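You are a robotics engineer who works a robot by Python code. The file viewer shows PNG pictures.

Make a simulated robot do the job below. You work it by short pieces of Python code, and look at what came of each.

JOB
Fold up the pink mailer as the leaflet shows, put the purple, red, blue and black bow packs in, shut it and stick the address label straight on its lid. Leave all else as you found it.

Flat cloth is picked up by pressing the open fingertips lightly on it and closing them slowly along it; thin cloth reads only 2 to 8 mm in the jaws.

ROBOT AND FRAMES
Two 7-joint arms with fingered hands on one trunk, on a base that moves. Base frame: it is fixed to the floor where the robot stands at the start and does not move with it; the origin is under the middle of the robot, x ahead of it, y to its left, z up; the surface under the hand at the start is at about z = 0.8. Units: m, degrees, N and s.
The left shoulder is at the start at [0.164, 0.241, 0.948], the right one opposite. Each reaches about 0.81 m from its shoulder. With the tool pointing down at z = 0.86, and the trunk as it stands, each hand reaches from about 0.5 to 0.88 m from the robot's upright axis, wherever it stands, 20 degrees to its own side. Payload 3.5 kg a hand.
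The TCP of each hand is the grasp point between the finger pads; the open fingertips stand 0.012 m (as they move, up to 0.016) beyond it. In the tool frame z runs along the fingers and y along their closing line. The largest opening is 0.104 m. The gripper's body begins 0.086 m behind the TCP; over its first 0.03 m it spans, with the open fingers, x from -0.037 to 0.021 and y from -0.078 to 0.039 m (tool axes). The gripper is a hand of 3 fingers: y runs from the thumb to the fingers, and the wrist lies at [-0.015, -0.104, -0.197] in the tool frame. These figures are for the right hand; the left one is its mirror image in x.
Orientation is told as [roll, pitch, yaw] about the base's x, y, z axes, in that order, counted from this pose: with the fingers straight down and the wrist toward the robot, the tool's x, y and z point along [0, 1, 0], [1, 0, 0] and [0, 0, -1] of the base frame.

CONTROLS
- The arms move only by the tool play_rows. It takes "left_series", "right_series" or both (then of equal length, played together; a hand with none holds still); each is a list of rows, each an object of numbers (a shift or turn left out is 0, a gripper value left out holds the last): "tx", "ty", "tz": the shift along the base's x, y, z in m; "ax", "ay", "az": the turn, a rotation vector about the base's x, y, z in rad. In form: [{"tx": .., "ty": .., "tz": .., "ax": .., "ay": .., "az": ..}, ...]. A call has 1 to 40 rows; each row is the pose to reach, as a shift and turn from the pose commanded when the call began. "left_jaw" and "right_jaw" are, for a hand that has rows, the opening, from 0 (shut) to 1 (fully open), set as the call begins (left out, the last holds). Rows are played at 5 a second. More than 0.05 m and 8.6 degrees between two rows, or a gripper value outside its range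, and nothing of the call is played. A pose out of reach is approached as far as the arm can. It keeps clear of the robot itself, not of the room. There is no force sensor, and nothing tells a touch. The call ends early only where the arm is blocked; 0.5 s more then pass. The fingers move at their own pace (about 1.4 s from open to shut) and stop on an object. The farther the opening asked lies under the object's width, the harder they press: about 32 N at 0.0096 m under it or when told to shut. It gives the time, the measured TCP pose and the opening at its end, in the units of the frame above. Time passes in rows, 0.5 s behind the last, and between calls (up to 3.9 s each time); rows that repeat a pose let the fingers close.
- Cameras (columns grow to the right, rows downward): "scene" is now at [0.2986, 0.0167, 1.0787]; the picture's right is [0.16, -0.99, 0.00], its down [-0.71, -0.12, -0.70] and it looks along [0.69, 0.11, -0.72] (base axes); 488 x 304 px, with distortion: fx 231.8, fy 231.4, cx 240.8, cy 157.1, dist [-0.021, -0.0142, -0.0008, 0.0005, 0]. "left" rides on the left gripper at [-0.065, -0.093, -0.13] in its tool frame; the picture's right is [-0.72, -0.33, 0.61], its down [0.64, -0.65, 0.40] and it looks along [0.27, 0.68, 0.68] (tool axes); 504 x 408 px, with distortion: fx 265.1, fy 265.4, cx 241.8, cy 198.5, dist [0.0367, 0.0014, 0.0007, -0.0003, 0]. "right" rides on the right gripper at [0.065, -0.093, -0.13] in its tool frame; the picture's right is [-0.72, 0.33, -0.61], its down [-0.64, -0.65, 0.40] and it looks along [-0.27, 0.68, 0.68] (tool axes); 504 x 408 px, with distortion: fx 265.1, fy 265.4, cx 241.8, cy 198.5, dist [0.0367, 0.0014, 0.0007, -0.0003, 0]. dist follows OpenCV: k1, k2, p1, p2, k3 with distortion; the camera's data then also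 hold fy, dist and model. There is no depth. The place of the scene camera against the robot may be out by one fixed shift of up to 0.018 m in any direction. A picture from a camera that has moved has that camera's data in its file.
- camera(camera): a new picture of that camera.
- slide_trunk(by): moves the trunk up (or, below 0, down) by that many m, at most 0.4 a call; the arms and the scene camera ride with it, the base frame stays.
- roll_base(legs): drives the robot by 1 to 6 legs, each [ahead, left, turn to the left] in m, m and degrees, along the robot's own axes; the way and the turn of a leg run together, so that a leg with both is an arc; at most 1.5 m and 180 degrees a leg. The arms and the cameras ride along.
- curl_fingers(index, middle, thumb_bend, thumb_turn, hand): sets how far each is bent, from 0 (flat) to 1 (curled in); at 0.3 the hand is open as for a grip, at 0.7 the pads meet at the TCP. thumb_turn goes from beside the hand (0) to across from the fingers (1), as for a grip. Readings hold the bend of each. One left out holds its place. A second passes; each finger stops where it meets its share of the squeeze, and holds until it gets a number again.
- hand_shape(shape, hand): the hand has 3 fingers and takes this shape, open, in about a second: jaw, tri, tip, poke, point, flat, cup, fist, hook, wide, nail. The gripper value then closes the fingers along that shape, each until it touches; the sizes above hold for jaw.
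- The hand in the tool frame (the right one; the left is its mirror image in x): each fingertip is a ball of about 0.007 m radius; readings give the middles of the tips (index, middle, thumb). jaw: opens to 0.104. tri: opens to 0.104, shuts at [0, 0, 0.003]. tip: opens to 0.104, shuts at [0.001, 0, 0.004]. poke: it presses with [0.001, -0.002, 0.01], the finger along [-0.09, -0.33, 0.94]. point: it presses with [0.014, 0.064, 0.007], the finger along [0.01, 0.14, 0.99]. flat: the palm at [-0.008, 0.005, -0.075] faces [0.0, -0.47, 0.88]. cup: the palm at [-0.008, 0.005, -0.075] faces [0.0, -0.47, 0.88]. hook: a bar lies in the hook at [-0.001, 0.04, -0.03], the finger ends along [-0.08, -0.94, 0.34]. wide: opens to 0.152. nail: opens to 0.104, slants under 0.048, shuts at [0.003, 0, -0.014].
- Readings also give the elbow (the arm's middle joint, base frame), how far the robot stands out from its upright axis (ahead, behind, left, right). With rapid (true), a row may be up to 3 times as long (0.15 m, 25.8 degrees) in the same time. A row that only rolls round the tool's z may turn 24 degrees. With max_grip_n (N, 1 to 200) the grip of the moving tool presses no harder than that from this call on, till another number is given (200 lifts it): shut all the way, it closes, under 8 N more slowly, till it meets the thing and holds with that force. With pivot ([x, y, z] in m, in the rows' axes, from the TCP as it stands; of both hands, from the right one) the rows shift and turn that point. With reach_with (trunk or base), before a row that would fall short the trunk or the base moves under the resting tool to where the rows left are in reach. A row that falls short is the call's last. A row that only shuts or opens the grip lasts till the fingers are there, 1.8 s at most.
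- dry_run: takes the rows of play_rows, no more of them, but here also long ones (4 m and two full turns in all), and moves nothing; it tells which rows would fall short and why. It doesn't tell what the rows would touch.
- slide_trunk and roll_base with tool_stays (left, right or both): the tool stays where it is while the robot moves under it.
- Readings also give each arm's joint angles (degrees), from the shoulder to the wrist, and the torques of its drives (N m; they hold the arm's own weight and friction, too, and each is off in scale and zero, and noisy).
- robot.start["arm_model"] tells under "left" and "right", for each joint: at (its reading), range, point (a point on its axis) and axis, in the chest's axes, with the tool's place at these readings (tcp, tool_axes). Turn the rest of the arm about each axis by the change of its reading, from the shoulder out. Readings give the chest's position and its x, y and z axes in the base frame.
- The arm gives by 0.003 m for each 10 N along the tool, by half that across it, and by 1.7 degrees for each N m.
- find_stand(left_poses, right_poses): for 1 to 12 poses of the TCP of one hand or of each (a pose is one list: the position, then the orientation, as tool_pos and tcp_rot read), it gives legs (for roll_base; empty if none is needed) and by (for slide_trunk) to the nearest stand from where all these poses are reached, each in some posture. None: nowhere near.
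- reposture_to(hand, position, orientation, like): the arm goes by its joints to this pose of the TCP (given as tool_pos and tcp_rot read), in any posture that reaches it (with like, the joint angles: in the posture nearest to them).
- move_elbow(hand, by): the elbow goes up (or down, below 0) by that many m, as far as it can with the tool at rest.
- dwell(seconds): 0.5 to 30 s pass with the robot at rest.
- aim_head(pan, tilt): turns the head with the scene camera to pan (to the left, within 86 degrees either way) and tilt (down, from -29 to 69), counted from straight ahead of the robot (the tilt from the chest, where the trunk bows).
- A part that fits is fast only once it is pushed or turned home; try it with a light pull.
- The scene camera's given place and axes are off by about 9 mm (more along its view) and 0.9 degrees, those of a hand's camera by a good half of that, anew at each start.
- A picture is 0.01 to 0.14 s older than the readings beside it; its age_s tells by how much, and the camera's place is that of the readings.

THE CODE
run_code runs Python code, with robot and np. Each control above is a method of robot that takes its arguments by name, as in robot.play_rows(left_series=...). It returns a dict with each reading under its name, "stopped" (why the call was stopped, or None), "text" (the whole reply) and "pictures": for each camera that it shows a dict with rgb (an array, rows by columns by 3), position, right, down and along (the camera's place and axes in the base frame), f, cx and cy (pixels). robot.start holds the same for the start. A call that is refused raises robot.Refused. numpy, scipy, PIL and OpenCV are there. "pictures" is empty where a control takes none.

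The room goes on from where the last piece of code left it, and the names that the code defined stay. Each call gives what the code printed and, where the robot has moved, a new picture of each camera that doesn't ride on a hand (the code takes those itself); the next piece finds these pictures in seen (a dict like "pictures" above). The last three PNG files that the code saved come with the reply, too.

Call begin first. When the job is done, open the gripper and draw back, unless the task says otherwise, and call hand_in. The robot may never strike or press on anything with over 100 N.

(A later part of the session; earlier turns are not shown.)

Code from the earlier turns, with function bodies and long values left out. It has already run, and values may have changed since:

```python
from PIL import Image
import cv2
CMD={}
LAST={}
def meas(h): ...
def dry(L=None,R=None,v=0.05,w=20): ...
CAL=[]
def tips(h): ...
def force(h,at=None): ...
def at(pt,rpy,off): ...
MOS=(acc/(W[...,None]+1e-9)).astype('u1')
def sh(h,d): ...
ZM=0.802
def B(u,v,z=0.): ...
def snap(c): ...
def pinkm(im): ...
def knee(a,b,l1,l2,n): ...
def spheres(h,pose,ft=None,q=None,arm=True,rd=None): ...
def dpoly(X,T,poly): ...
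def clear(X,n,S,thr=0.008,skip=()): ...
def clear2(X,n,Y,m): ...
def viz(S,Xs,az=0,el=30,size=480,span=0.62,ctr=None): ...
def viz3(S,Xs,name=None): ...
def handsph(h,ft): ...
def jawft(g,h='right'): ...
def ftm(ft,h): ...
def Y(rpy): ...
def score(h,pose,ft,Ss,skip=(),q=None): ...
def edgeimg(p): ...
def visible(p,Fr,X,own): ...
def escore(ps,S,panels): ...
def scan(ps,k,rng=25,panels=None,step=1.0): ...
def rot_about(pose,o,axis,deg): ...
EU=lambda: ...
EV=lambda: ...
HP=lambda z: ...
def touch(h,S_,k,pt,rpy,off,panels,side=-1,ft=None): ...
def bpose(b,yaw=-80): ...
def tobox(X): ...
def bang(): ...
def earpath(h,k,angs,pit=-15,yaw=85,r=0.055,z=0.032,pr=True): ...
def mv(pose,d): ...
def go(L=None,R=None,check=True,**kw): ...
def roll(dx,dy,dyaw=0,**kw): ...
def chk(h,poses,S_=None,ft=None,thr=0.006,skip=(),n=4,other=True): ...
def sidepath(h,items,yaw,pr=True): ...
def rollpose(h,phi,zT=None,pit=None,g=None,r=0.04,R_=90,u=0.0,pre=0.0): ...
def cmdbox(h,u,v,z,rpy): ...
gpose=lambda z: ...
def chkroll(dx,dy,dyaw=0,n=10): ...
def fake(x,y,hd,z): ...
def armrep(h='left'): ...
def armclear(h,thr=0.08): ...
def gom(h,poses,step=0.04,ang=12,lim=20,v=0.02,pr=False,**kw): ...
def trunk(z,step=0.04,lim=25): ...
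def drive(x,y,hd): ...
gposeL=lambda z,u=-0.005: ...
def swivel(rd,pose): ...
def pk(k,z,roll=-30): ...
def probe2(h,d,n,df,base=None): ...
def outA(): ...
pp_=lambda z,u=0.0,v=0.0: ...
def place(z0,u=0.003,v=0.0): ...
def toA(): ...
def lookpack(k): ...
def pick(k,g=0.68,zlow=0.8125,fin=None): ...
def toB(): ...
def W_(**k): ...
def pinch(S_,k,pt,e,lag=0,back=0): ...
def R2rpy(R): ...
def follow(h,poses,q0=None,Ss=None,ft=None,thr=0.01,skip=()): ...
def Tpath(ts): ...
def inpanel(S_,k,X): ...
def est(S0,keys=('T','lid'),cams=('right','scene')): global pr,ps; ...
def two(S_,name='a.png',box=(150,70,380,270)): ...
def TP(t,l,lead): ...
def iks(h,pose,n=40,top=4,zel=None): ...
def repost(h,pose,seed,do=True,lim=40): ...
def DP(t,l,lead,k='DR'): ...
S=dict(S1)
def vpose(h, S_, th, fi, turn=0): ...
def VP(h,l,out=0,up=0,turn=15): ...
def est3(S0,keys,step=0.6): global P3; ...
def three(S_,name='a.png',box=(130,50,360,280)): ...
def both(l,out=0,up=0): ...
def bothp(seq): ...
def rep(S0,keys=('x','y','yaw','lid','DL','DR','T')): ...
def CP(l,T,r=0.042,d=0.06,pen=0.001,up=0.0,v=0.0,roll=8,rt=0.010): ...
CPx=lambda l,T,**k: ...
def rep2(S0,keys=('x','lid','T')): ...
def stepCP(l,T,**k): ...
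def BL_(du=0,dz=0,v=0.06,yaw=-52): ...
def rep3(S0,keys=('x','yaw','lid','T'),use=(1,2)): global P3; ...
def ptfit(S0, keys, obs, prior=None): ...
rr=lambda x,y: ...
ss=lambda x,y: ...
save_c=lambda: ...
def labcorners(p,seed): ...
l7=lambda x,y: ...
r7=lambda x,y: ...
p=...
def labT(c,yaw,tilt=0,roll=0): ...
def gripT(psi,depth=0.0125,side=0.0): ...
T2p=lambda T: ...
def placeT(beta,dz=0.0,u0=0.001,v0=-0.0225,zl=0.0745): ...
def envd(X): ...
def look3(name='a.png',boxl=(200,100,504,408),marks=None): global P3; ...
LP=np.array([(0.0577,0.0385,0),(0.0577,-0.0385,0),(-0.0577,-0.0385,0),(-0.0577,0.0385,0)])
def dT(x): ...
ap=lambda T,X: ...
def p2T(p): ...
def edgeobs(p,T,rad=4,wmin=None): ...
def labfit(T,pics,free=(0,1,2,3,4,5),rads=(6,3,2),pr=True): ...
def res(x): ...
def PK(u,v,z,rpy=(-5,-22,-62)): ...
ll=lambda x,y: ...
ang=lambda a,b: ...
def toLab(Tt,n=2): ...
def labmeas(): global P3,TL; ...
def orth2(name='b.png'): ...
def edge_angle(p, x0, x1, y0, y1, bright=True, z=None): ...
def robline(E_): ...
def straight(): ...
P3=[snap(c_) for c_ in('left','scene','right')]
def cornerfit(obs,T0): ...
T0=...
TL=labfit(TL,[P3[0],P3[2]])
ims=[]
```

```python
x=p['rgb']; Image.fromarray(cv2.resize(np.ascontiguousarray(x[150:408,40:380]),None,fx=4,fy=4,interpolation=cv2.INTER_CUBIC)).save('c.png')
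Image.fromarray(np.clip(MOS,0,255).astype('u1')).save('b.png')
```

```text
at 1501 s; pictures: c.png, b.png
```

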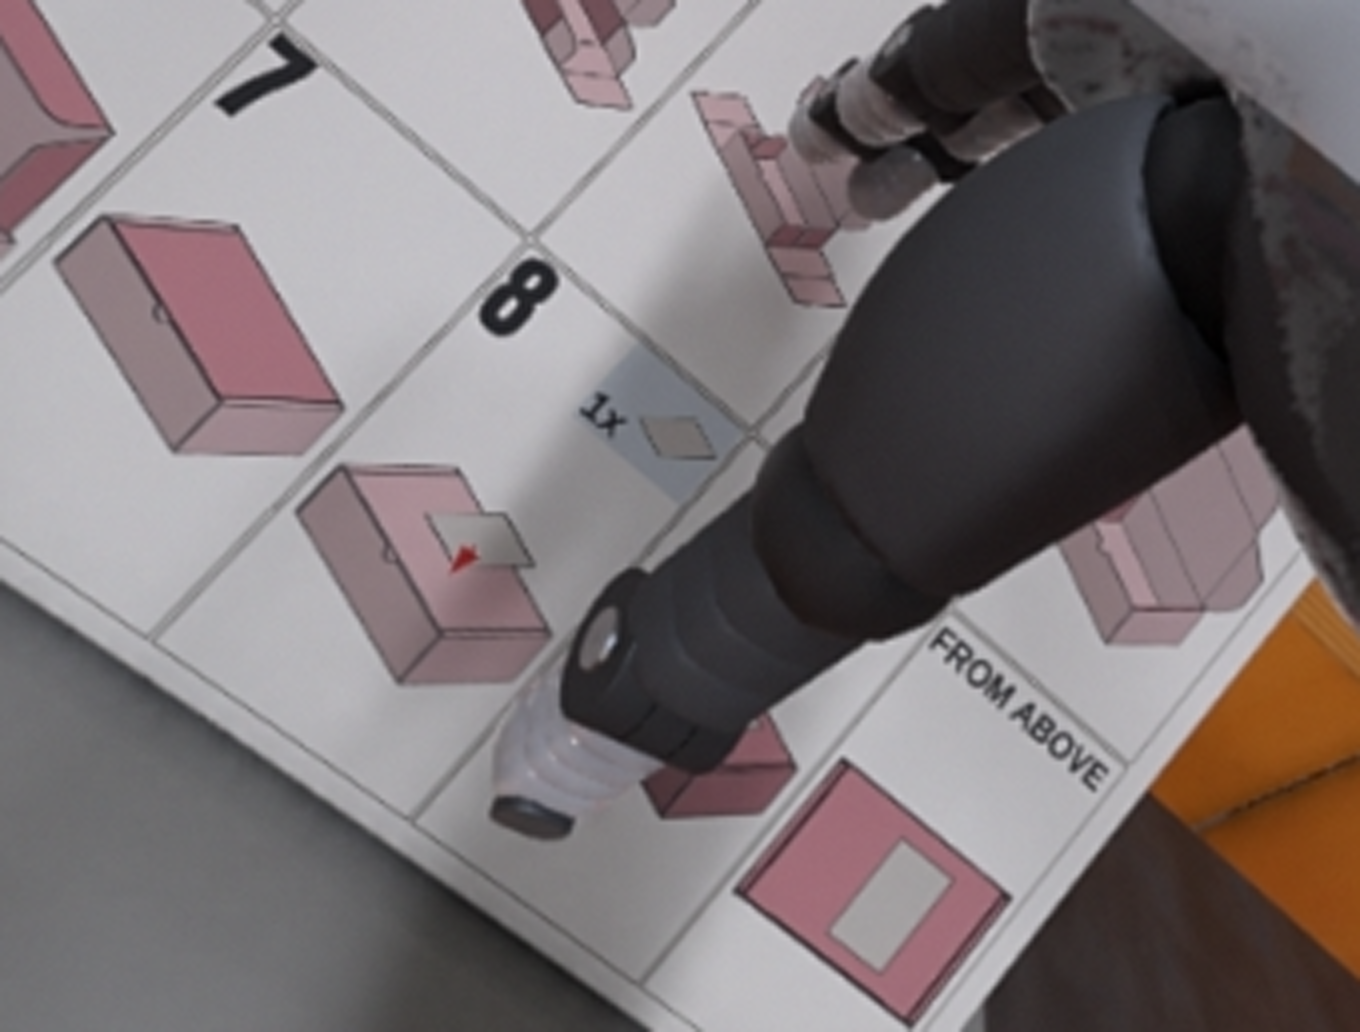

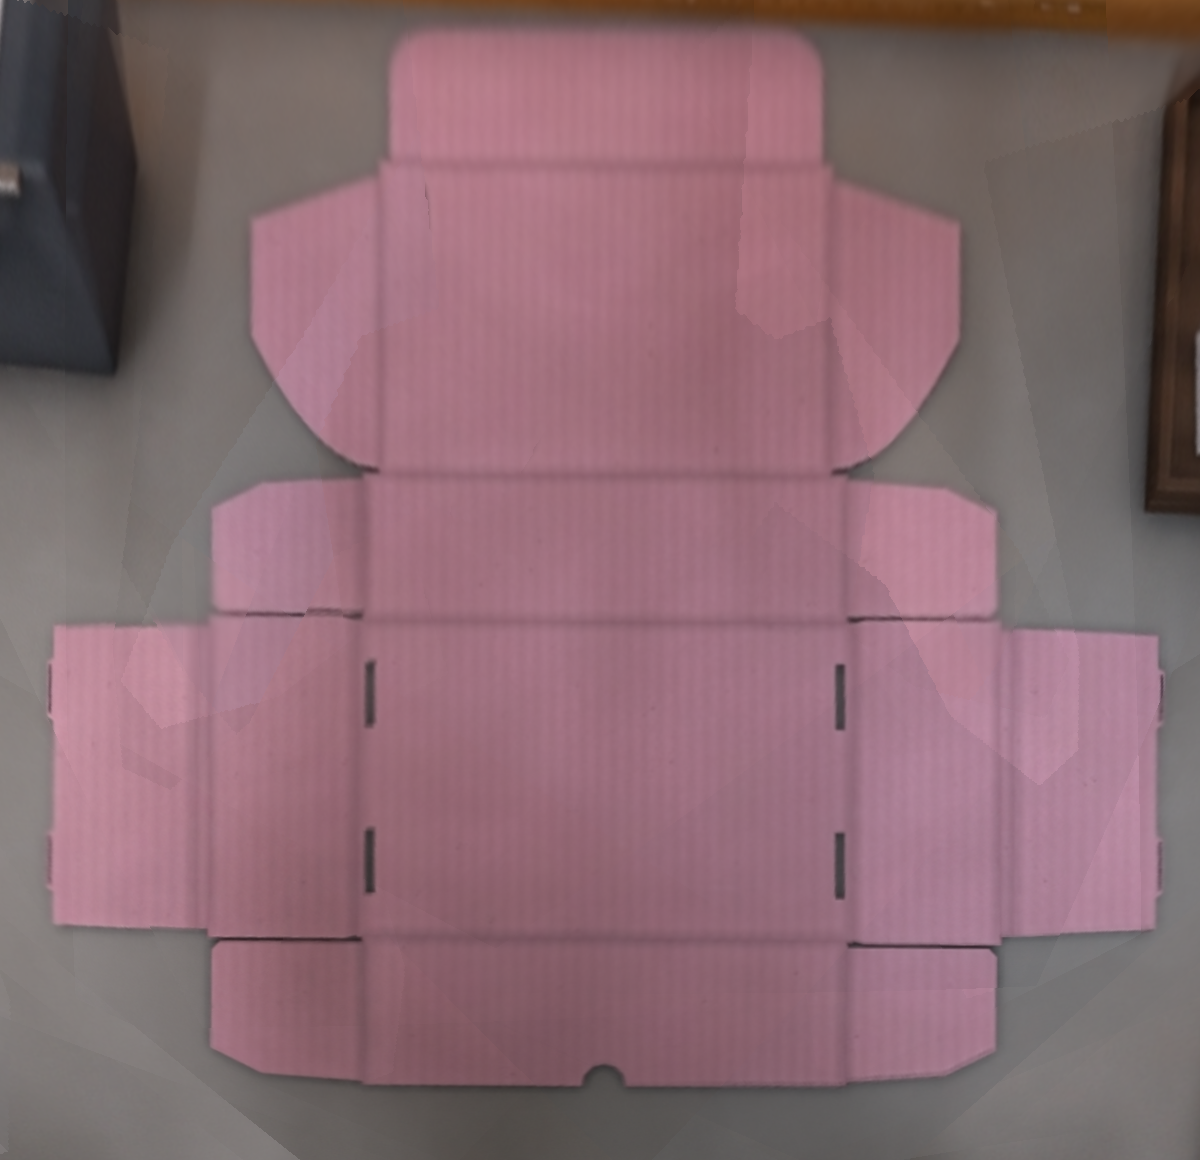

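```python
go(L=[PK(-0.006,0.018,0.11),PK(-0.006,0.018,0.086)],v=0.015)
robot.dwell(seconds=0.5); 
f0=force('left'); ft0=np.array(LAST['left_fingertips'][0])
for z in np.arange(0.085,0.0775,-0.0007):
    go(L=PK(-0.006,0.018,z) if False else at(B(-0.006,0.018,z),Y([-5,-22,-62]),ft0),quiet=True,check=False)
    f=force('left')-f0
    print('%.4f'%z,np.round(tobox(tips('left')[0]),4),np.round(f,2),np.round((np.array(LAST['left_fingertips'][0])-ft0)*1000,2), np.round((meas('left')[0]-CMD['left'][0])*1000,2))
    if f[2]>1.0: break
look3('a.png')
```

```text
left [0.4968, 0.4429, 0.891] [-4.7, -22.1, -62.5] err [ 1.2 -1.1  0.7] F [-0.2  0.5  0.8] gap 0.0 q [ 102   39 -111   90  -42   16  133] 
0.0850 [-0.0061  0.0163  0.0855] [-0.28 -0.26  0.08] [0. 0. 0.] [-0.14 -1.75  0.47]
0.0843 [-0.0055  0.0171  0.0852] [-0.25 -0.71 -0.06] [0. 0. 0.] [ 0.46 -0.95  0.87]
0.0836 [-0.005   0.0166  0.0847] [-0.58  0.48  0.19] [0. 0. 0.] [ 0.96 -1.45  1.07]
0.0829 [-0.0054  0.0165  0.084 ] [ 0.57 -1.14 -0.88] [0. 0. 0.] [ 0.56 -1.55  1.07]
0.0822 [-0.0053  0.0165  0.084 ] [-0.06 -0.25  0.01] [0. 0. 0.] [ 0.66 -1.55  1.77]
0.0815 [-0.0043  0.0168  0.0821] [-0.68  0.85  0.94] [0. 0. 0.] [ 1.66 -1.25  0.57]
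0.0808 [-0.0043  0.0169  0.0819] [-0.06 -0.23  0.06] [0. 0. 0.] [ 1.66 -1.15  1.07]
0.0801 [-0.0058  0.0172  0.0817] [-0.69  0.97  0.61] [0. 0. 0.] [ 0.16 -0.85  1.57]
0.0794 [-0.0057  0.0171  0.0818] [-0.16  0.41  0.27] [0. 0. 0.] [ 0.26 -0.95  2.37]
0.0787 [-0.0052  0.0166  0.0792] [-0.67  0.62  0.45] [0. 0. 0.] [ 0.76 -1.45  0.47]
0.0780 [-0.006   0.0168  0.0784] [-0.65  0.81  0.45] [0. 0. 0.] [-0.04 -1.25  0.37]
at 1508 s; pictures: scene, a.png
```

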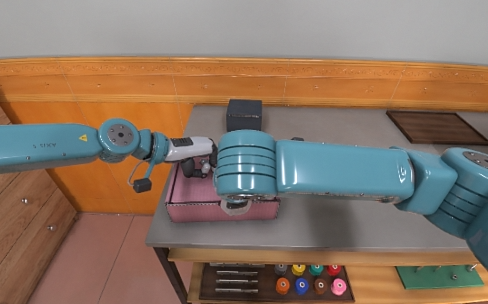

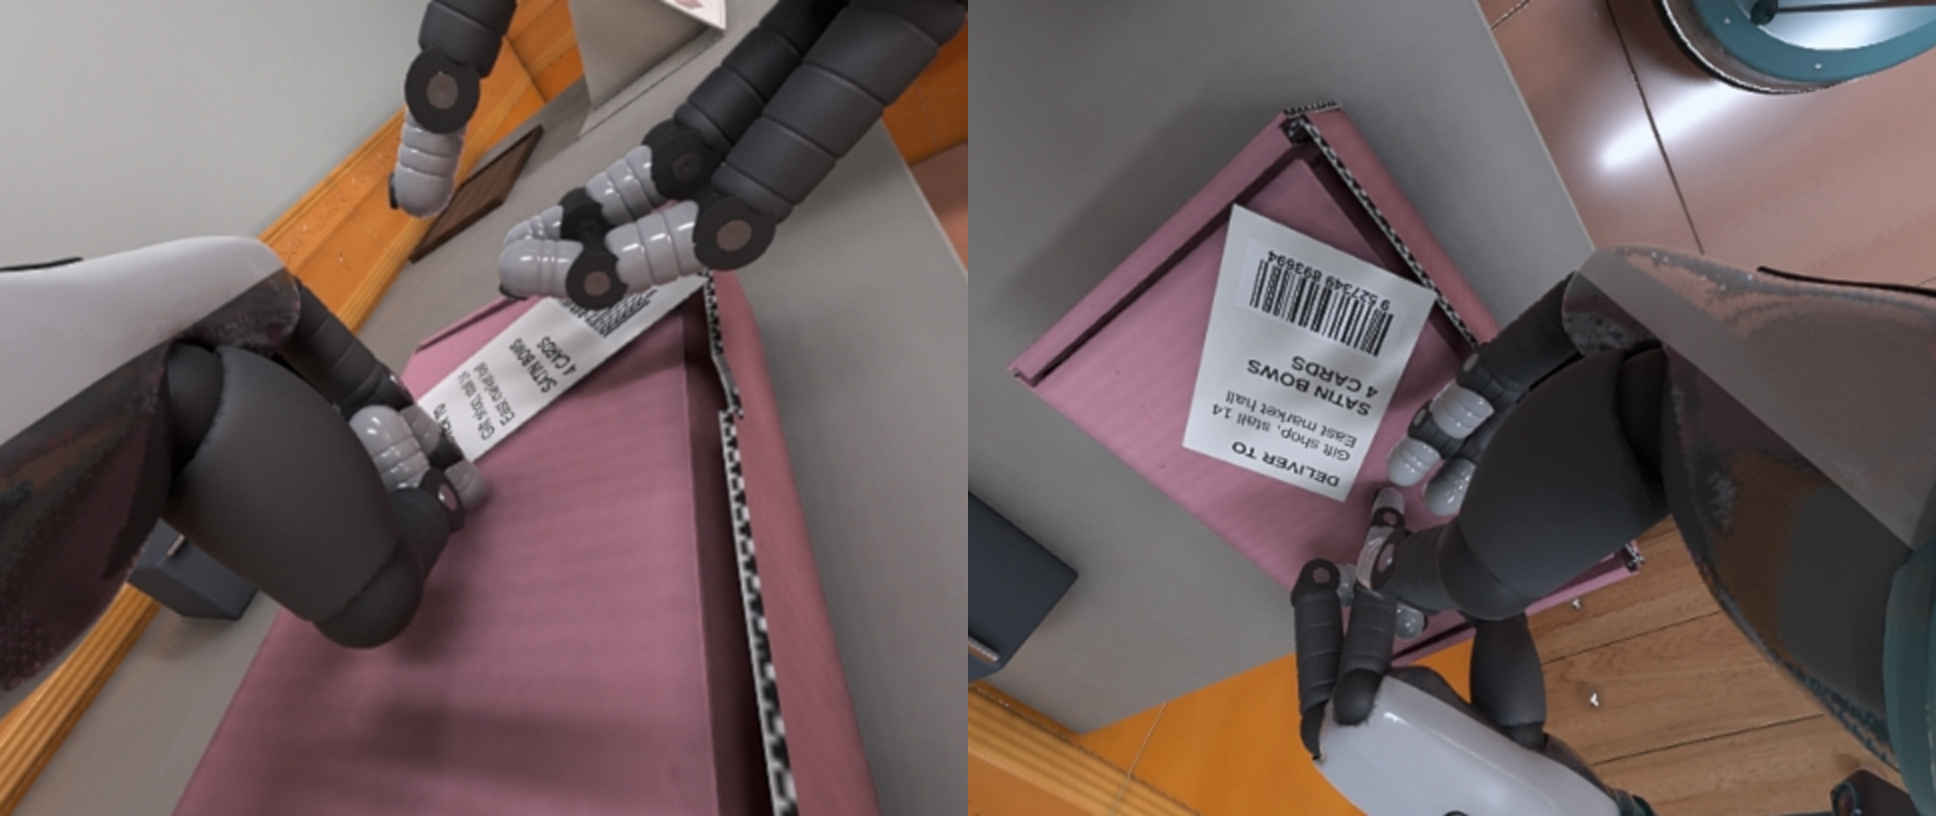

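```python
FTL=ft0.copy()
def PL(u,v,z,rpy=(-5,-22,-62)): return at(B(u,v,z),Y(list(rpy)),FTL)
Tb=TL.copy()
go(L=PL(0.0015,0.0035,0.0782),v=0.003)
print(np.round(tobox(tips('left')[0]),4),np.round((np.array(LAST['left_fingertips'][0])-ft0)*1000,2))
look3('a.png')
TL=labfit(TL,[P3[2]],free=(0,1,5),rads=(8,6,3,2))
print(np.round([tobox(x) for x in ap(TL,LP)],4))
```

```text
left [0.5035, 0.4283, 0.8849] [-4.7, -22.1, -62.5] err [ 0.4 -1.1  2.4] F [-0.2  0.6  1. ] gap 0.0 q [ 101   36 -111   87  -42   16  132] 
[0.0019 0.0024 0.0806] [0. 0. 0.]
edges [[9, 16, 9, 9]] rms 0.15 centre [0.4835 0.3702 0.8755] rpy [-0.2   0.23 30.02]
[[ 0.0152  0.009   0.0732]
 [ 0.0539 -0.0576  0.0734]
 [-0.0459 -0.1156  0.0739]
 [-0.0846 -0.049   0.0736]]
at 1510 s; pictures: scene, a.png
```

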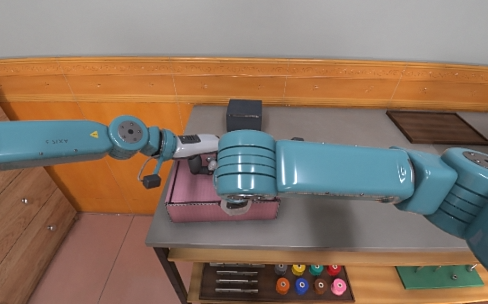

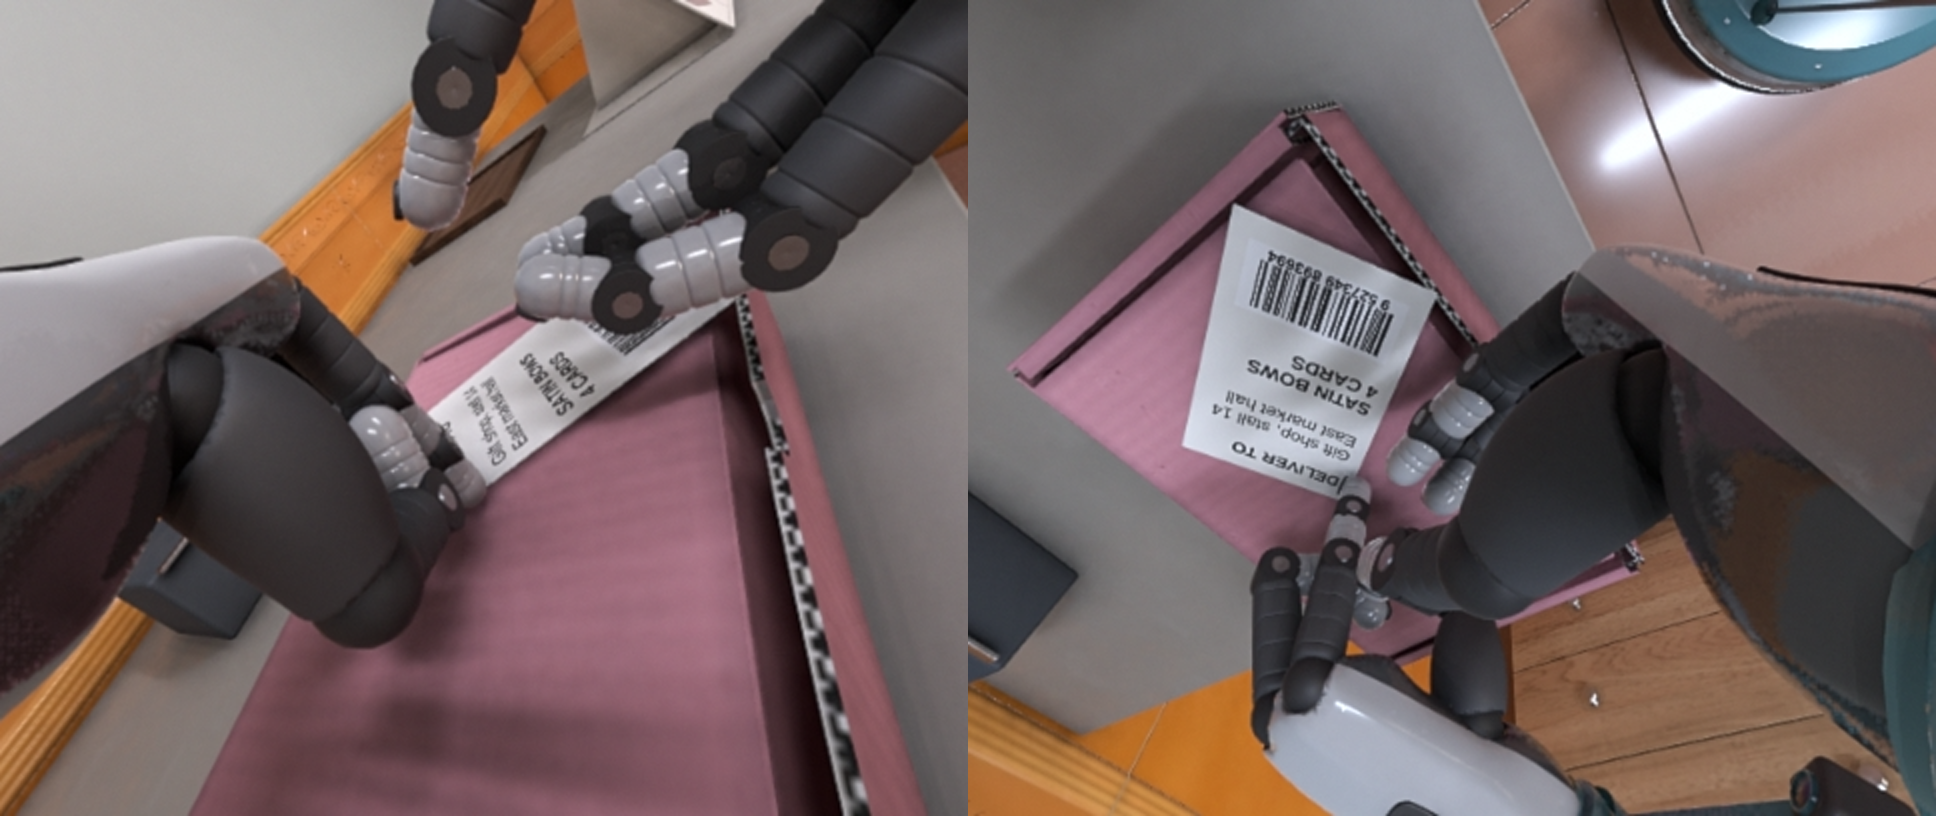

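```python
pa=P3[0]
go(L=PL(-0.006,0.017,0.0795),v=0.003)
print(np.round(tobox(tips('left')[0]),4))
look3('a.png')
TL=labfit(TL,[P3[2]],free=(0,1,5),rads=(3,2))
def zoom(p,box,s): return cv2.resize(np.ascontiguousarray(p['rgb'][box[1]:box[3],box[0]:box[2]]),None,fx=s,fy=s,interpolation=cv2.INTER_CUBIC)
Image.fromarray(np.hstack([zoom(pa,(210,130,420,290),4.5),zoom(P3[0],(210,130,420,290),4.5)])).save('b.png')
```

```text
left [0.4952, 0.4426, 0.8843] [-4.7, -22.1, -62.4] err [-0.4 -0.4  0.5] F [ 0.3 -0.3  0.3] gap 0.0 q [ 101   39 -111   90  -42   16  132] 
[-0.0064  0.0167  0.08  ]
edges [[10, 16, 9, 10]] rms 0.17 centre [0.4835 0.3703 0.8755] rpy [-0.2   0.23 29.95]
at 1511 s; pictures: scene, a.png, b.png
```

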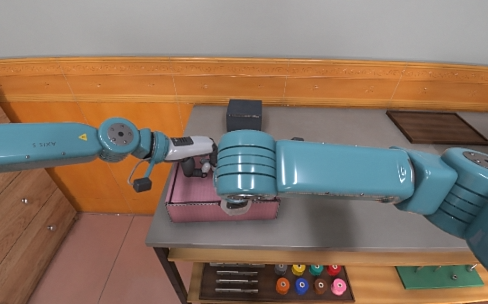

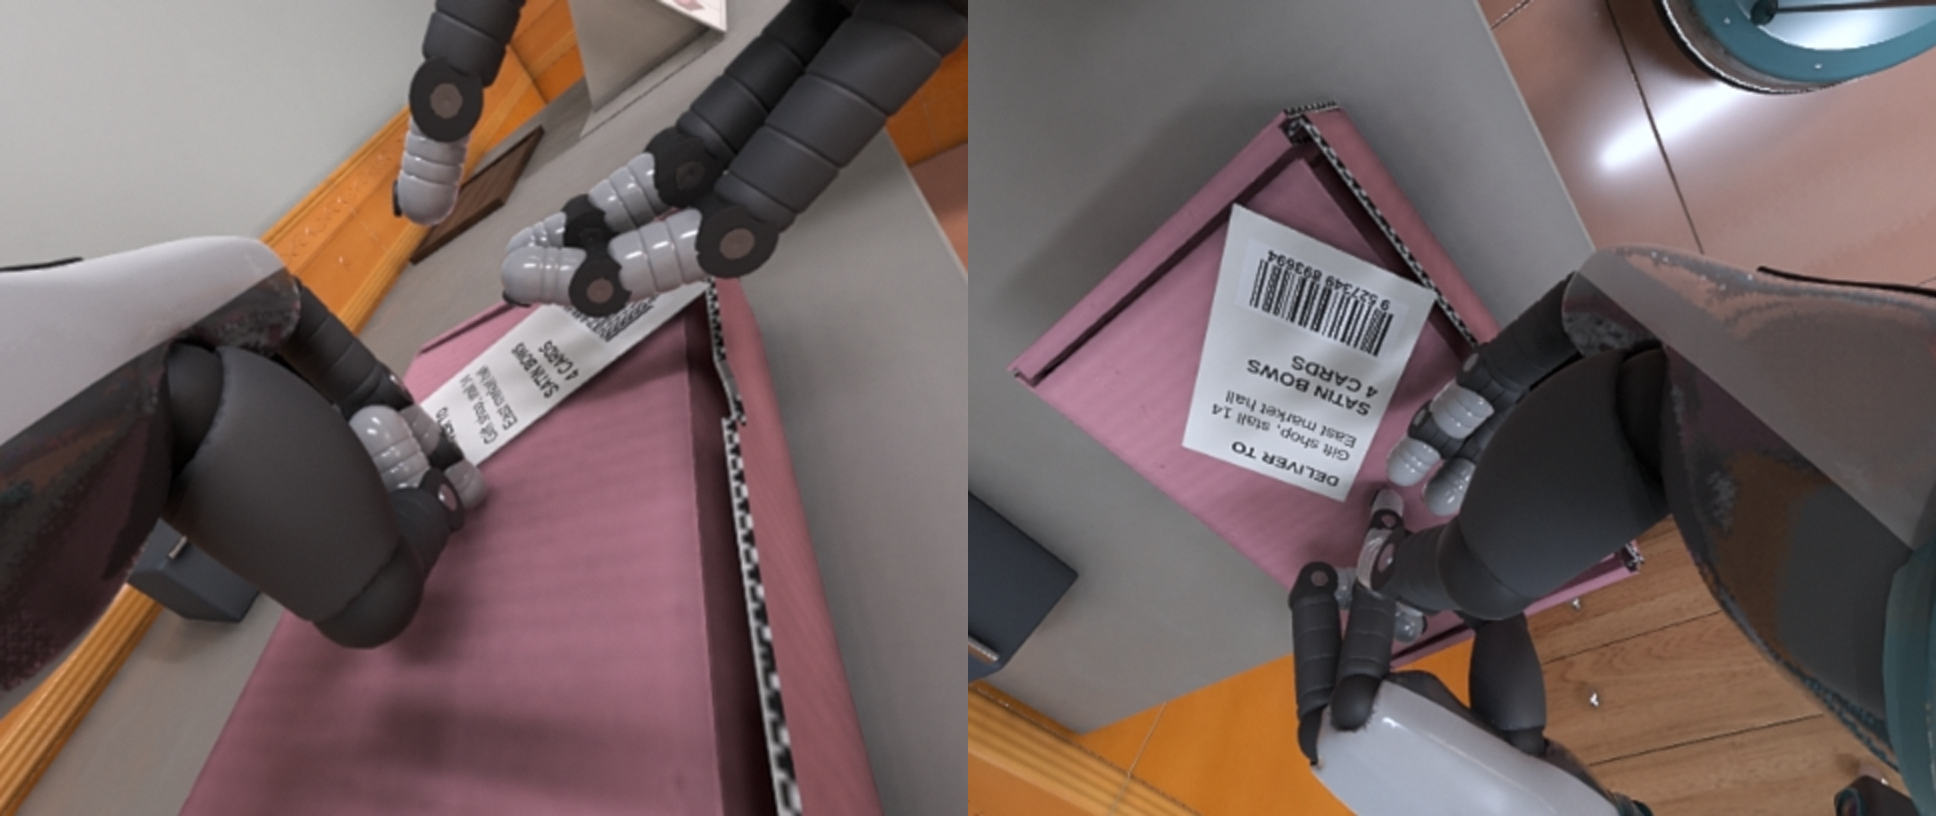

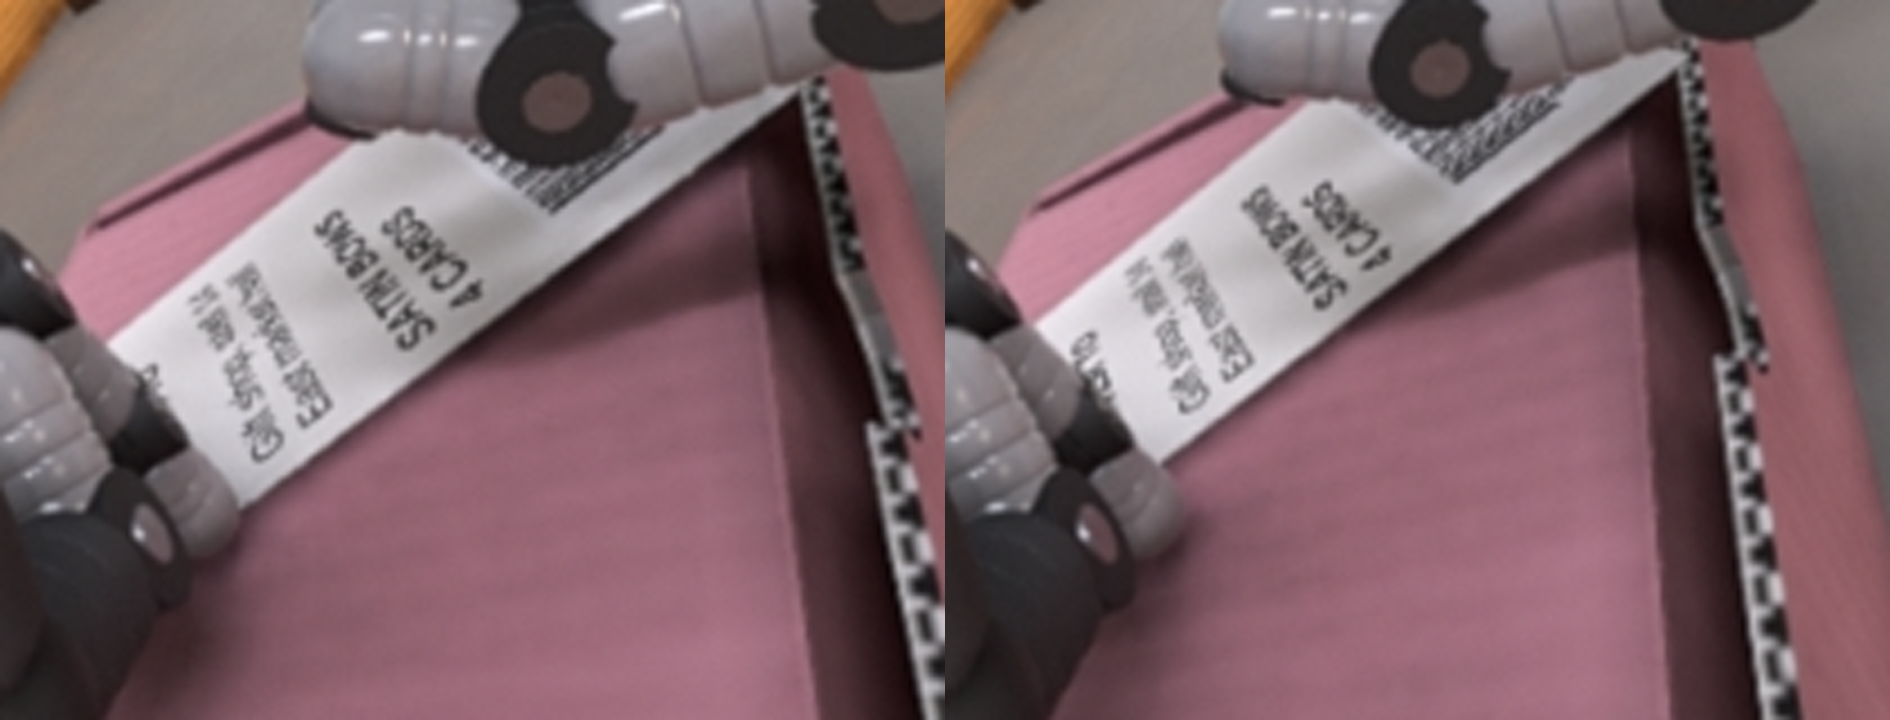

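```python
go(L=PL(-0.022,0.006,0.081),v=0.004)
f0=force('left')
for z in np.arange(0.079,0.070,-0.001):
    go(L=PL(-0.022,0.006,z),quiet=True,check=False)
    f=force('left')-f0; d=(np.array(LAST['left_fingertips'][0])-ft0)*1000
    print('%.4f'%z,np.round(tobox(tips('left')[0]),4),np.round(f,2),np.round(d,2), np.round((meas('left')[0]-CMD['left'][0])*1000,2))
    if f[2]>1.6 or np.abs(d).max()>0.25: break
look3('a.png')
TL=labfit(TL,[P3[2]],free=(0,1,5),rads=(3,2))
```

```text
left [0.4806, 0.4312, 0.8875] [-4.8, -22.1, -62.3] err [ 1.  -0.8  2.2] F [-0.4  0.8  1.3] gap 0.0 q [ 105   38 -116   94  -43   11  135] 
0.0790 [-0.0209  0.0036  0.0816] [-0.5   0.58  0.03] [0. 0. 0.] [ 1.09 -2.39  2.57]
0.0780 [-0.021   0.0042  0.08  ] [-0.38  0.28 -0.05] [0. 0. 0.] [ 0.99 -1.79  1.97]
0.0770 [-0.0209  0.0049  0.0771] [-0.28  0.6  -0.13] [0. 0. 0.] [ 1.09 -1.09  0.07]
0.0760 [-0.0216  0.0045  0.0778] [-0.58  0.29  0.56] [0. 0. 0.] [ 0.39 -1.49  1.77]
0.0750 [-0.0206  0.0048  0.0767] [-0.11 -0.4   1.08] [ 1.1 -0.1  0.6] [ 0.39 -1.59  2.37]
edges [[11, 14, 13, 6]] rms 0.17 centre [0.4834 0.3703 0.8755] rpy [-0.2   0.23 30.07]
at 1515 s; pictures: scene, a.png
```

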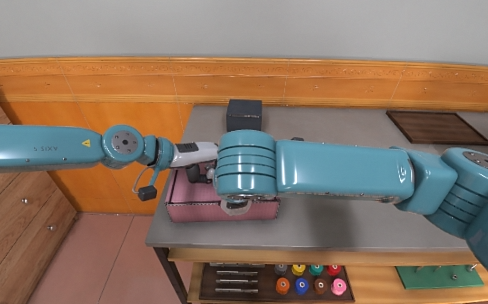

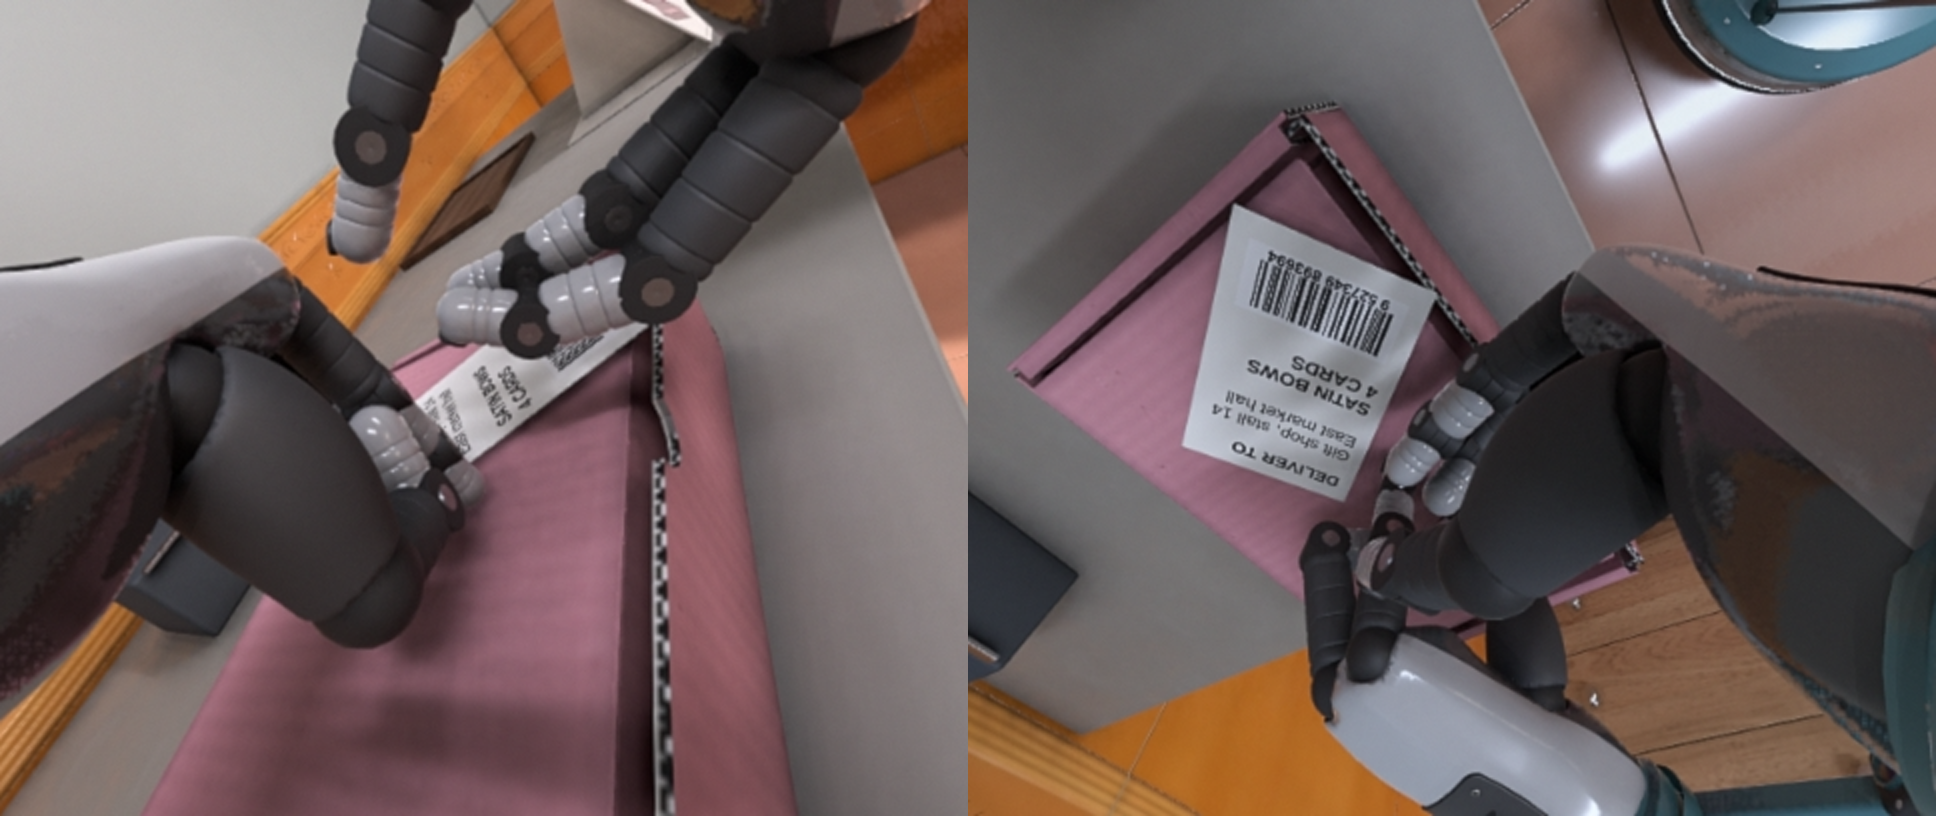

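```python
go(L=PL(-0.022,0.006,0.0765),quiet=True)
for d in (0.004,0.008,0.010,0.012,0.0135):
    go(L=PL(-0.022+0.5*d,0.006-0.866*d,0.0762),quiet=True,check=False)
    dd=(np.array(LAST['left_fingertips'][0])-ft0)*1000
    pr_=snap('right'); TL=labfit(TL,[pr_],free=(0,1,5),rads=(6,3,2))
    print(d,np.round(tobox(tips('left')[0]),4),np.round(force('left')-f0,2),np.round(dd,2))
    if abs(T2p(TL)[0][1]-0.3703)>0.0015 if False else abs(TL[1,3]-0.3703)>0.0015: break
look3('a.png')
```

```text
edges [[13, 14, 14, 6]] rms 0.17 centre [0.4834 0.3703 0.8755] rpy [-0.2   0.23 30.08]
0.004 [-0.0206  0.0029  0.0765] [ 0.03  0.04 -0.08] [ 1.  -0.3  0.6]
edges [[12, 14, 17, 6]] rms 0.16 centre [0.4835 0.3704 0.8755] rpy [-0.2   0.23 30.08]
0.008 [-0.0148 -0.0017  0.0775] [ 0.2  -0.1   0.05] [2.1 1.4 0.1]
edges [[13, 11, 18, 5]] rms 0.16 centre [0.4835 0.37   0.8755] rpy [-0.2   0.23 30.04]
0.01 [-0.0139 -0.0046  0.0792] [-0.26  0.57  0.5 ] [2.1 1.4 0.1]
edges [[12, 11, 16, 5]] rms 0.16 centre [0.4835 0.3689 0.8755] rpy [-0.2   0.22 29.26]
0.012 [-0.0143 -0.004   0.0771] [-0.86  0.4   0.97] [ 1.8 -0.6  0.1]
edges [[12, 12, 16, 5]] rms 0.18 centre [0.4833 0.3676 0.8755] rpy [-0.2   0.22 28.27]
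0.0135 [-0.0142 -0.0051  0.0769] [-0.72  0.69  0.63] [ 1.8 -0.6  0.1]
at 1519 s; pictures: scene, a.png
```

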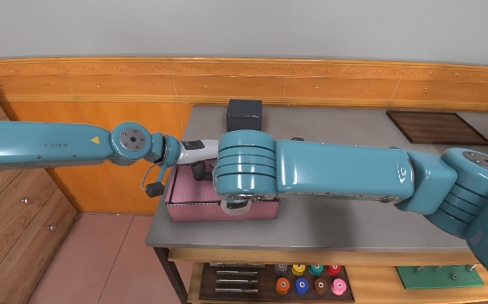

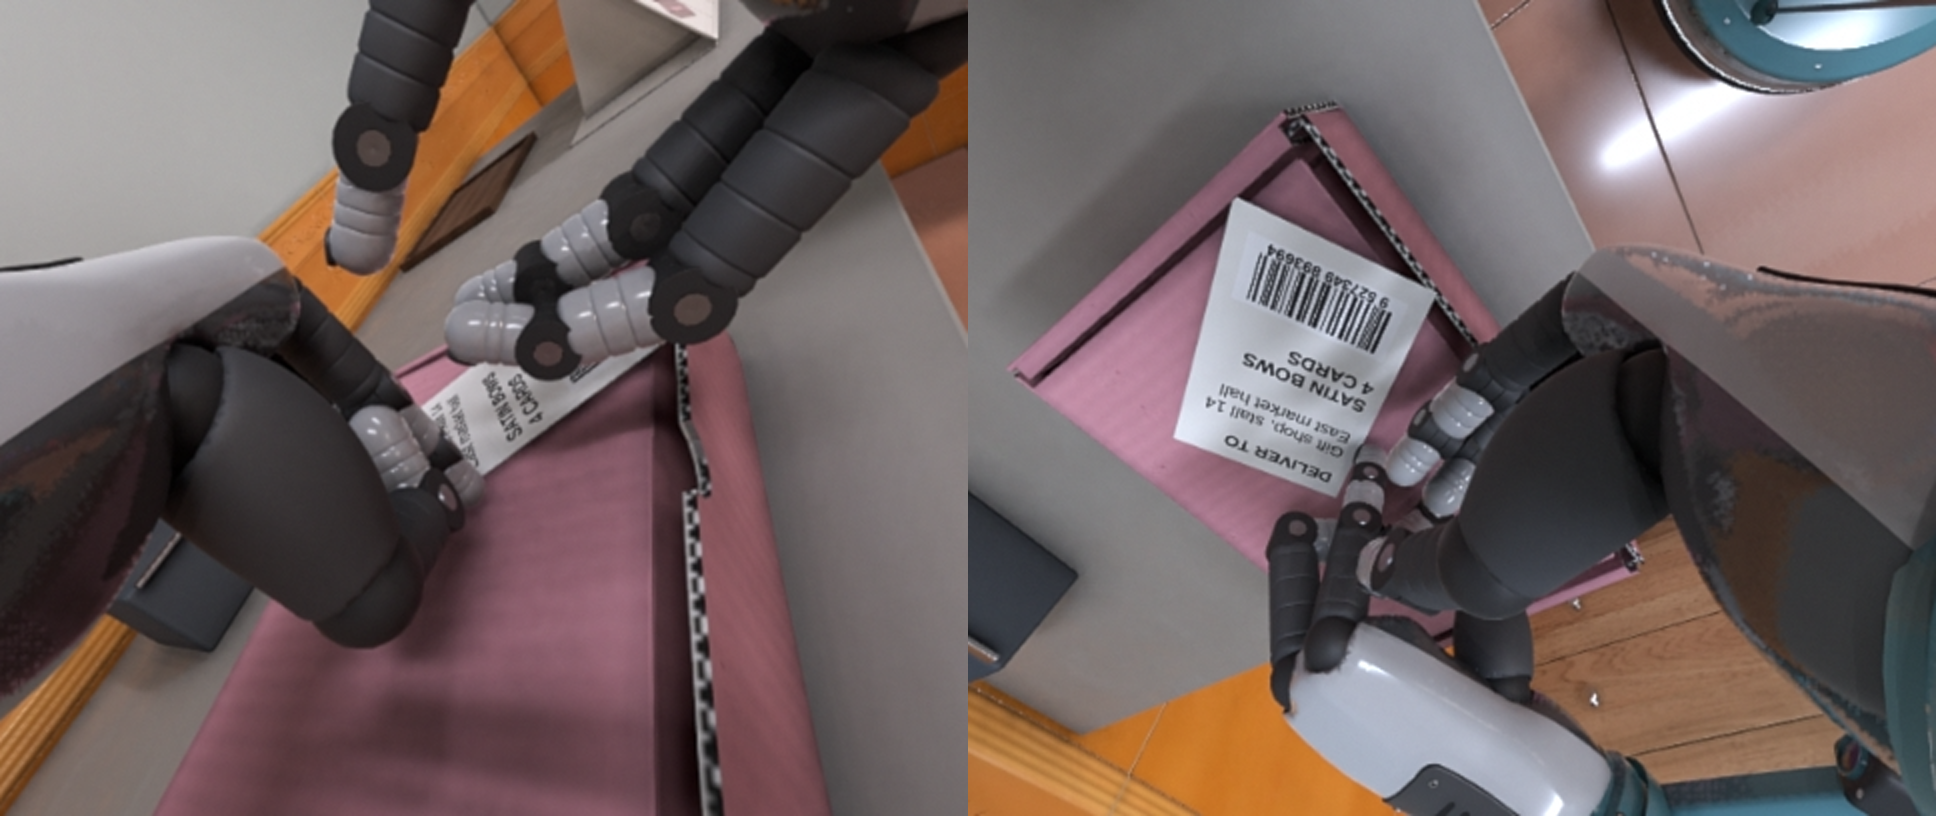

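```python
go(L=[PL(-0.019,0.002,0.079),PL(-0.02,0.03,0.125)],v=0.008)
print([j['range'] for j in robot.start['arm_model']['left']['joints']] if isinstance(robot.start['arm_model']['left'],dict) and 'joints' in robot.start['arm_model']['left'] else robot.start['arm_model']['left'])
for g in (0.65,0.7,0.78): print(g,np.round(jawft(g,'left'),4).tolist())
```

```text
left [0.4817, 0.4548, 0.9289] [-4.7, -22.1, -62.3] err [ 0.  -1.2 -0.4] F [0.4 0.  0.5] gap 0.0 q [ 111   43 -116   97  -41   16  136] 
{'at': [154.54, 64.27, -61.57, 123.05, 109.98, -115.17, 63.68], 'range': [[-66.0, 170.0], [-23.0, 147.0], [-147.0, 147.0], [2.0, 144.0], [-164.0, 164.0], [-115.0, 115.0], [-172.0, 172.0]], 'point': [[0.02, 0.1735, 0.0], [0.02, 0.2405, 0.0], [0.0369, 0.322, 0.0355], [0.0737, 0.5013, 0.1446], [0.0611, 0.4447, 0.2181], [0.0277, 0.2911, 0.3237], [0.0757, 0.2911, 0.2969]], 'axis': [[0.0, -1.0, 0.0], [-0.9028, 0.0, 0.43], [-0.1866, -0.9009, -0.3919], [0.9784, -0.2067, 0.0091], [0.1766, 0.8112, -0.5574], [-0.4356, -0.4434, -0.7833], [-0.8739, 0.0, 0.486]], 'slides': [False, False, False, False, False, False, False], 'tcp': [0.2031, 0.276, 0.1857], 'tool_axes': [[0.0, 1.0, -0.0001], [0.9141, 0.0001, 0.4055], [0.4055, 0.0, -0.9141]]}
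0.65 [[-0.006, 0.0408, 0.004], [0.011, 0.0408, 0.004], [0.0, -0.0408, 0.002]]
0.7 [[-0.006, 0.0434, 0.004], [0.011, 0.0434, 0.004], [0.0, -0.0434, 0.002]]
0.78 [[-0.006, 0.0476, 0.004], [0.011, 0.0476, 0.004], [0.0, -0.0476, 0.002]]
at 1521 s; pictures: scene
```

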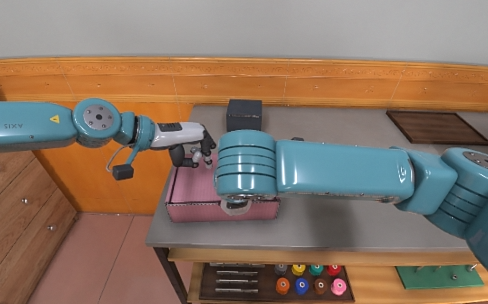

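```python
print(P3[2]['position'],P3[2]['along'])
go(R=sh('right',[-0.07,0.0,0.0]),v=0.015)
def EG(T,s,z,g=0.72,pitch=0,roll=0):
    yaw=np.degrees(np.arctan2(T[1,0],T[0,0])); c=T[:3,3]+T[:3,0]*s; c=np.array([c[0],c[1],ZM+z])
    ft=jawft(g,'left'); return at(c,[roll,pitch,yaw-90],(ft[:2].mean(0)+ft[2])/2)
TGT=labT(B(0.001,-0.0225,0.072),S['yaw'])
follow('left',[EG(TL,-0.01,0.12),EG(TL,-0.01,0.078),EG(TGT,-0.01,0.078)],ft=jawft(0.78,'left'));
print(dry(L=[EG(TL,-0.01,0.12),EG(TL,-0.01,0.078),EG(TGT,-0.01,0.078)]))
look3('a.png')
```

```text
[0.3612 0.3276 1.0638] [ 0.3425  0.3922 -0.8537]
right [0.3741, 0.4113, 0.9315] [-10.9, 70.1, 179.8] err [0.8 3.7 0.5] F [-0.5  0.3 -0.3] gap 0.0188 q [ 85  12 -84 122  44 -98 -89] leaf 0.44
[0.473 0.362 0.925] [  0.    0.  -61.7] q [ 127   10 -132   85  -50   23  172] e0.4 {}
[0.473 0.362 0.883] [  0.    0.  -61.7] q [ 123    8 -136   84  -51   17  172] e0.0 {'idxtip/R1': 4, 'idxtip/R2': 4, 'midtip/lid': -4, 'idxtip/lid': -4, 'thtip/lid': -2, 'midtip/DR': 7, 'idxtip/DR': 0}
[0.489 0.401 0.883] [  0.    0.  -90.1] q [ 109   16 -117   66  -38   47  120] e0.3 {'midtip/lid': -4, 'idxtip/lid': -3, 'thtip/lid': -2}
every row is in reach
at 1522 s; pictures: scene, a.png
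```

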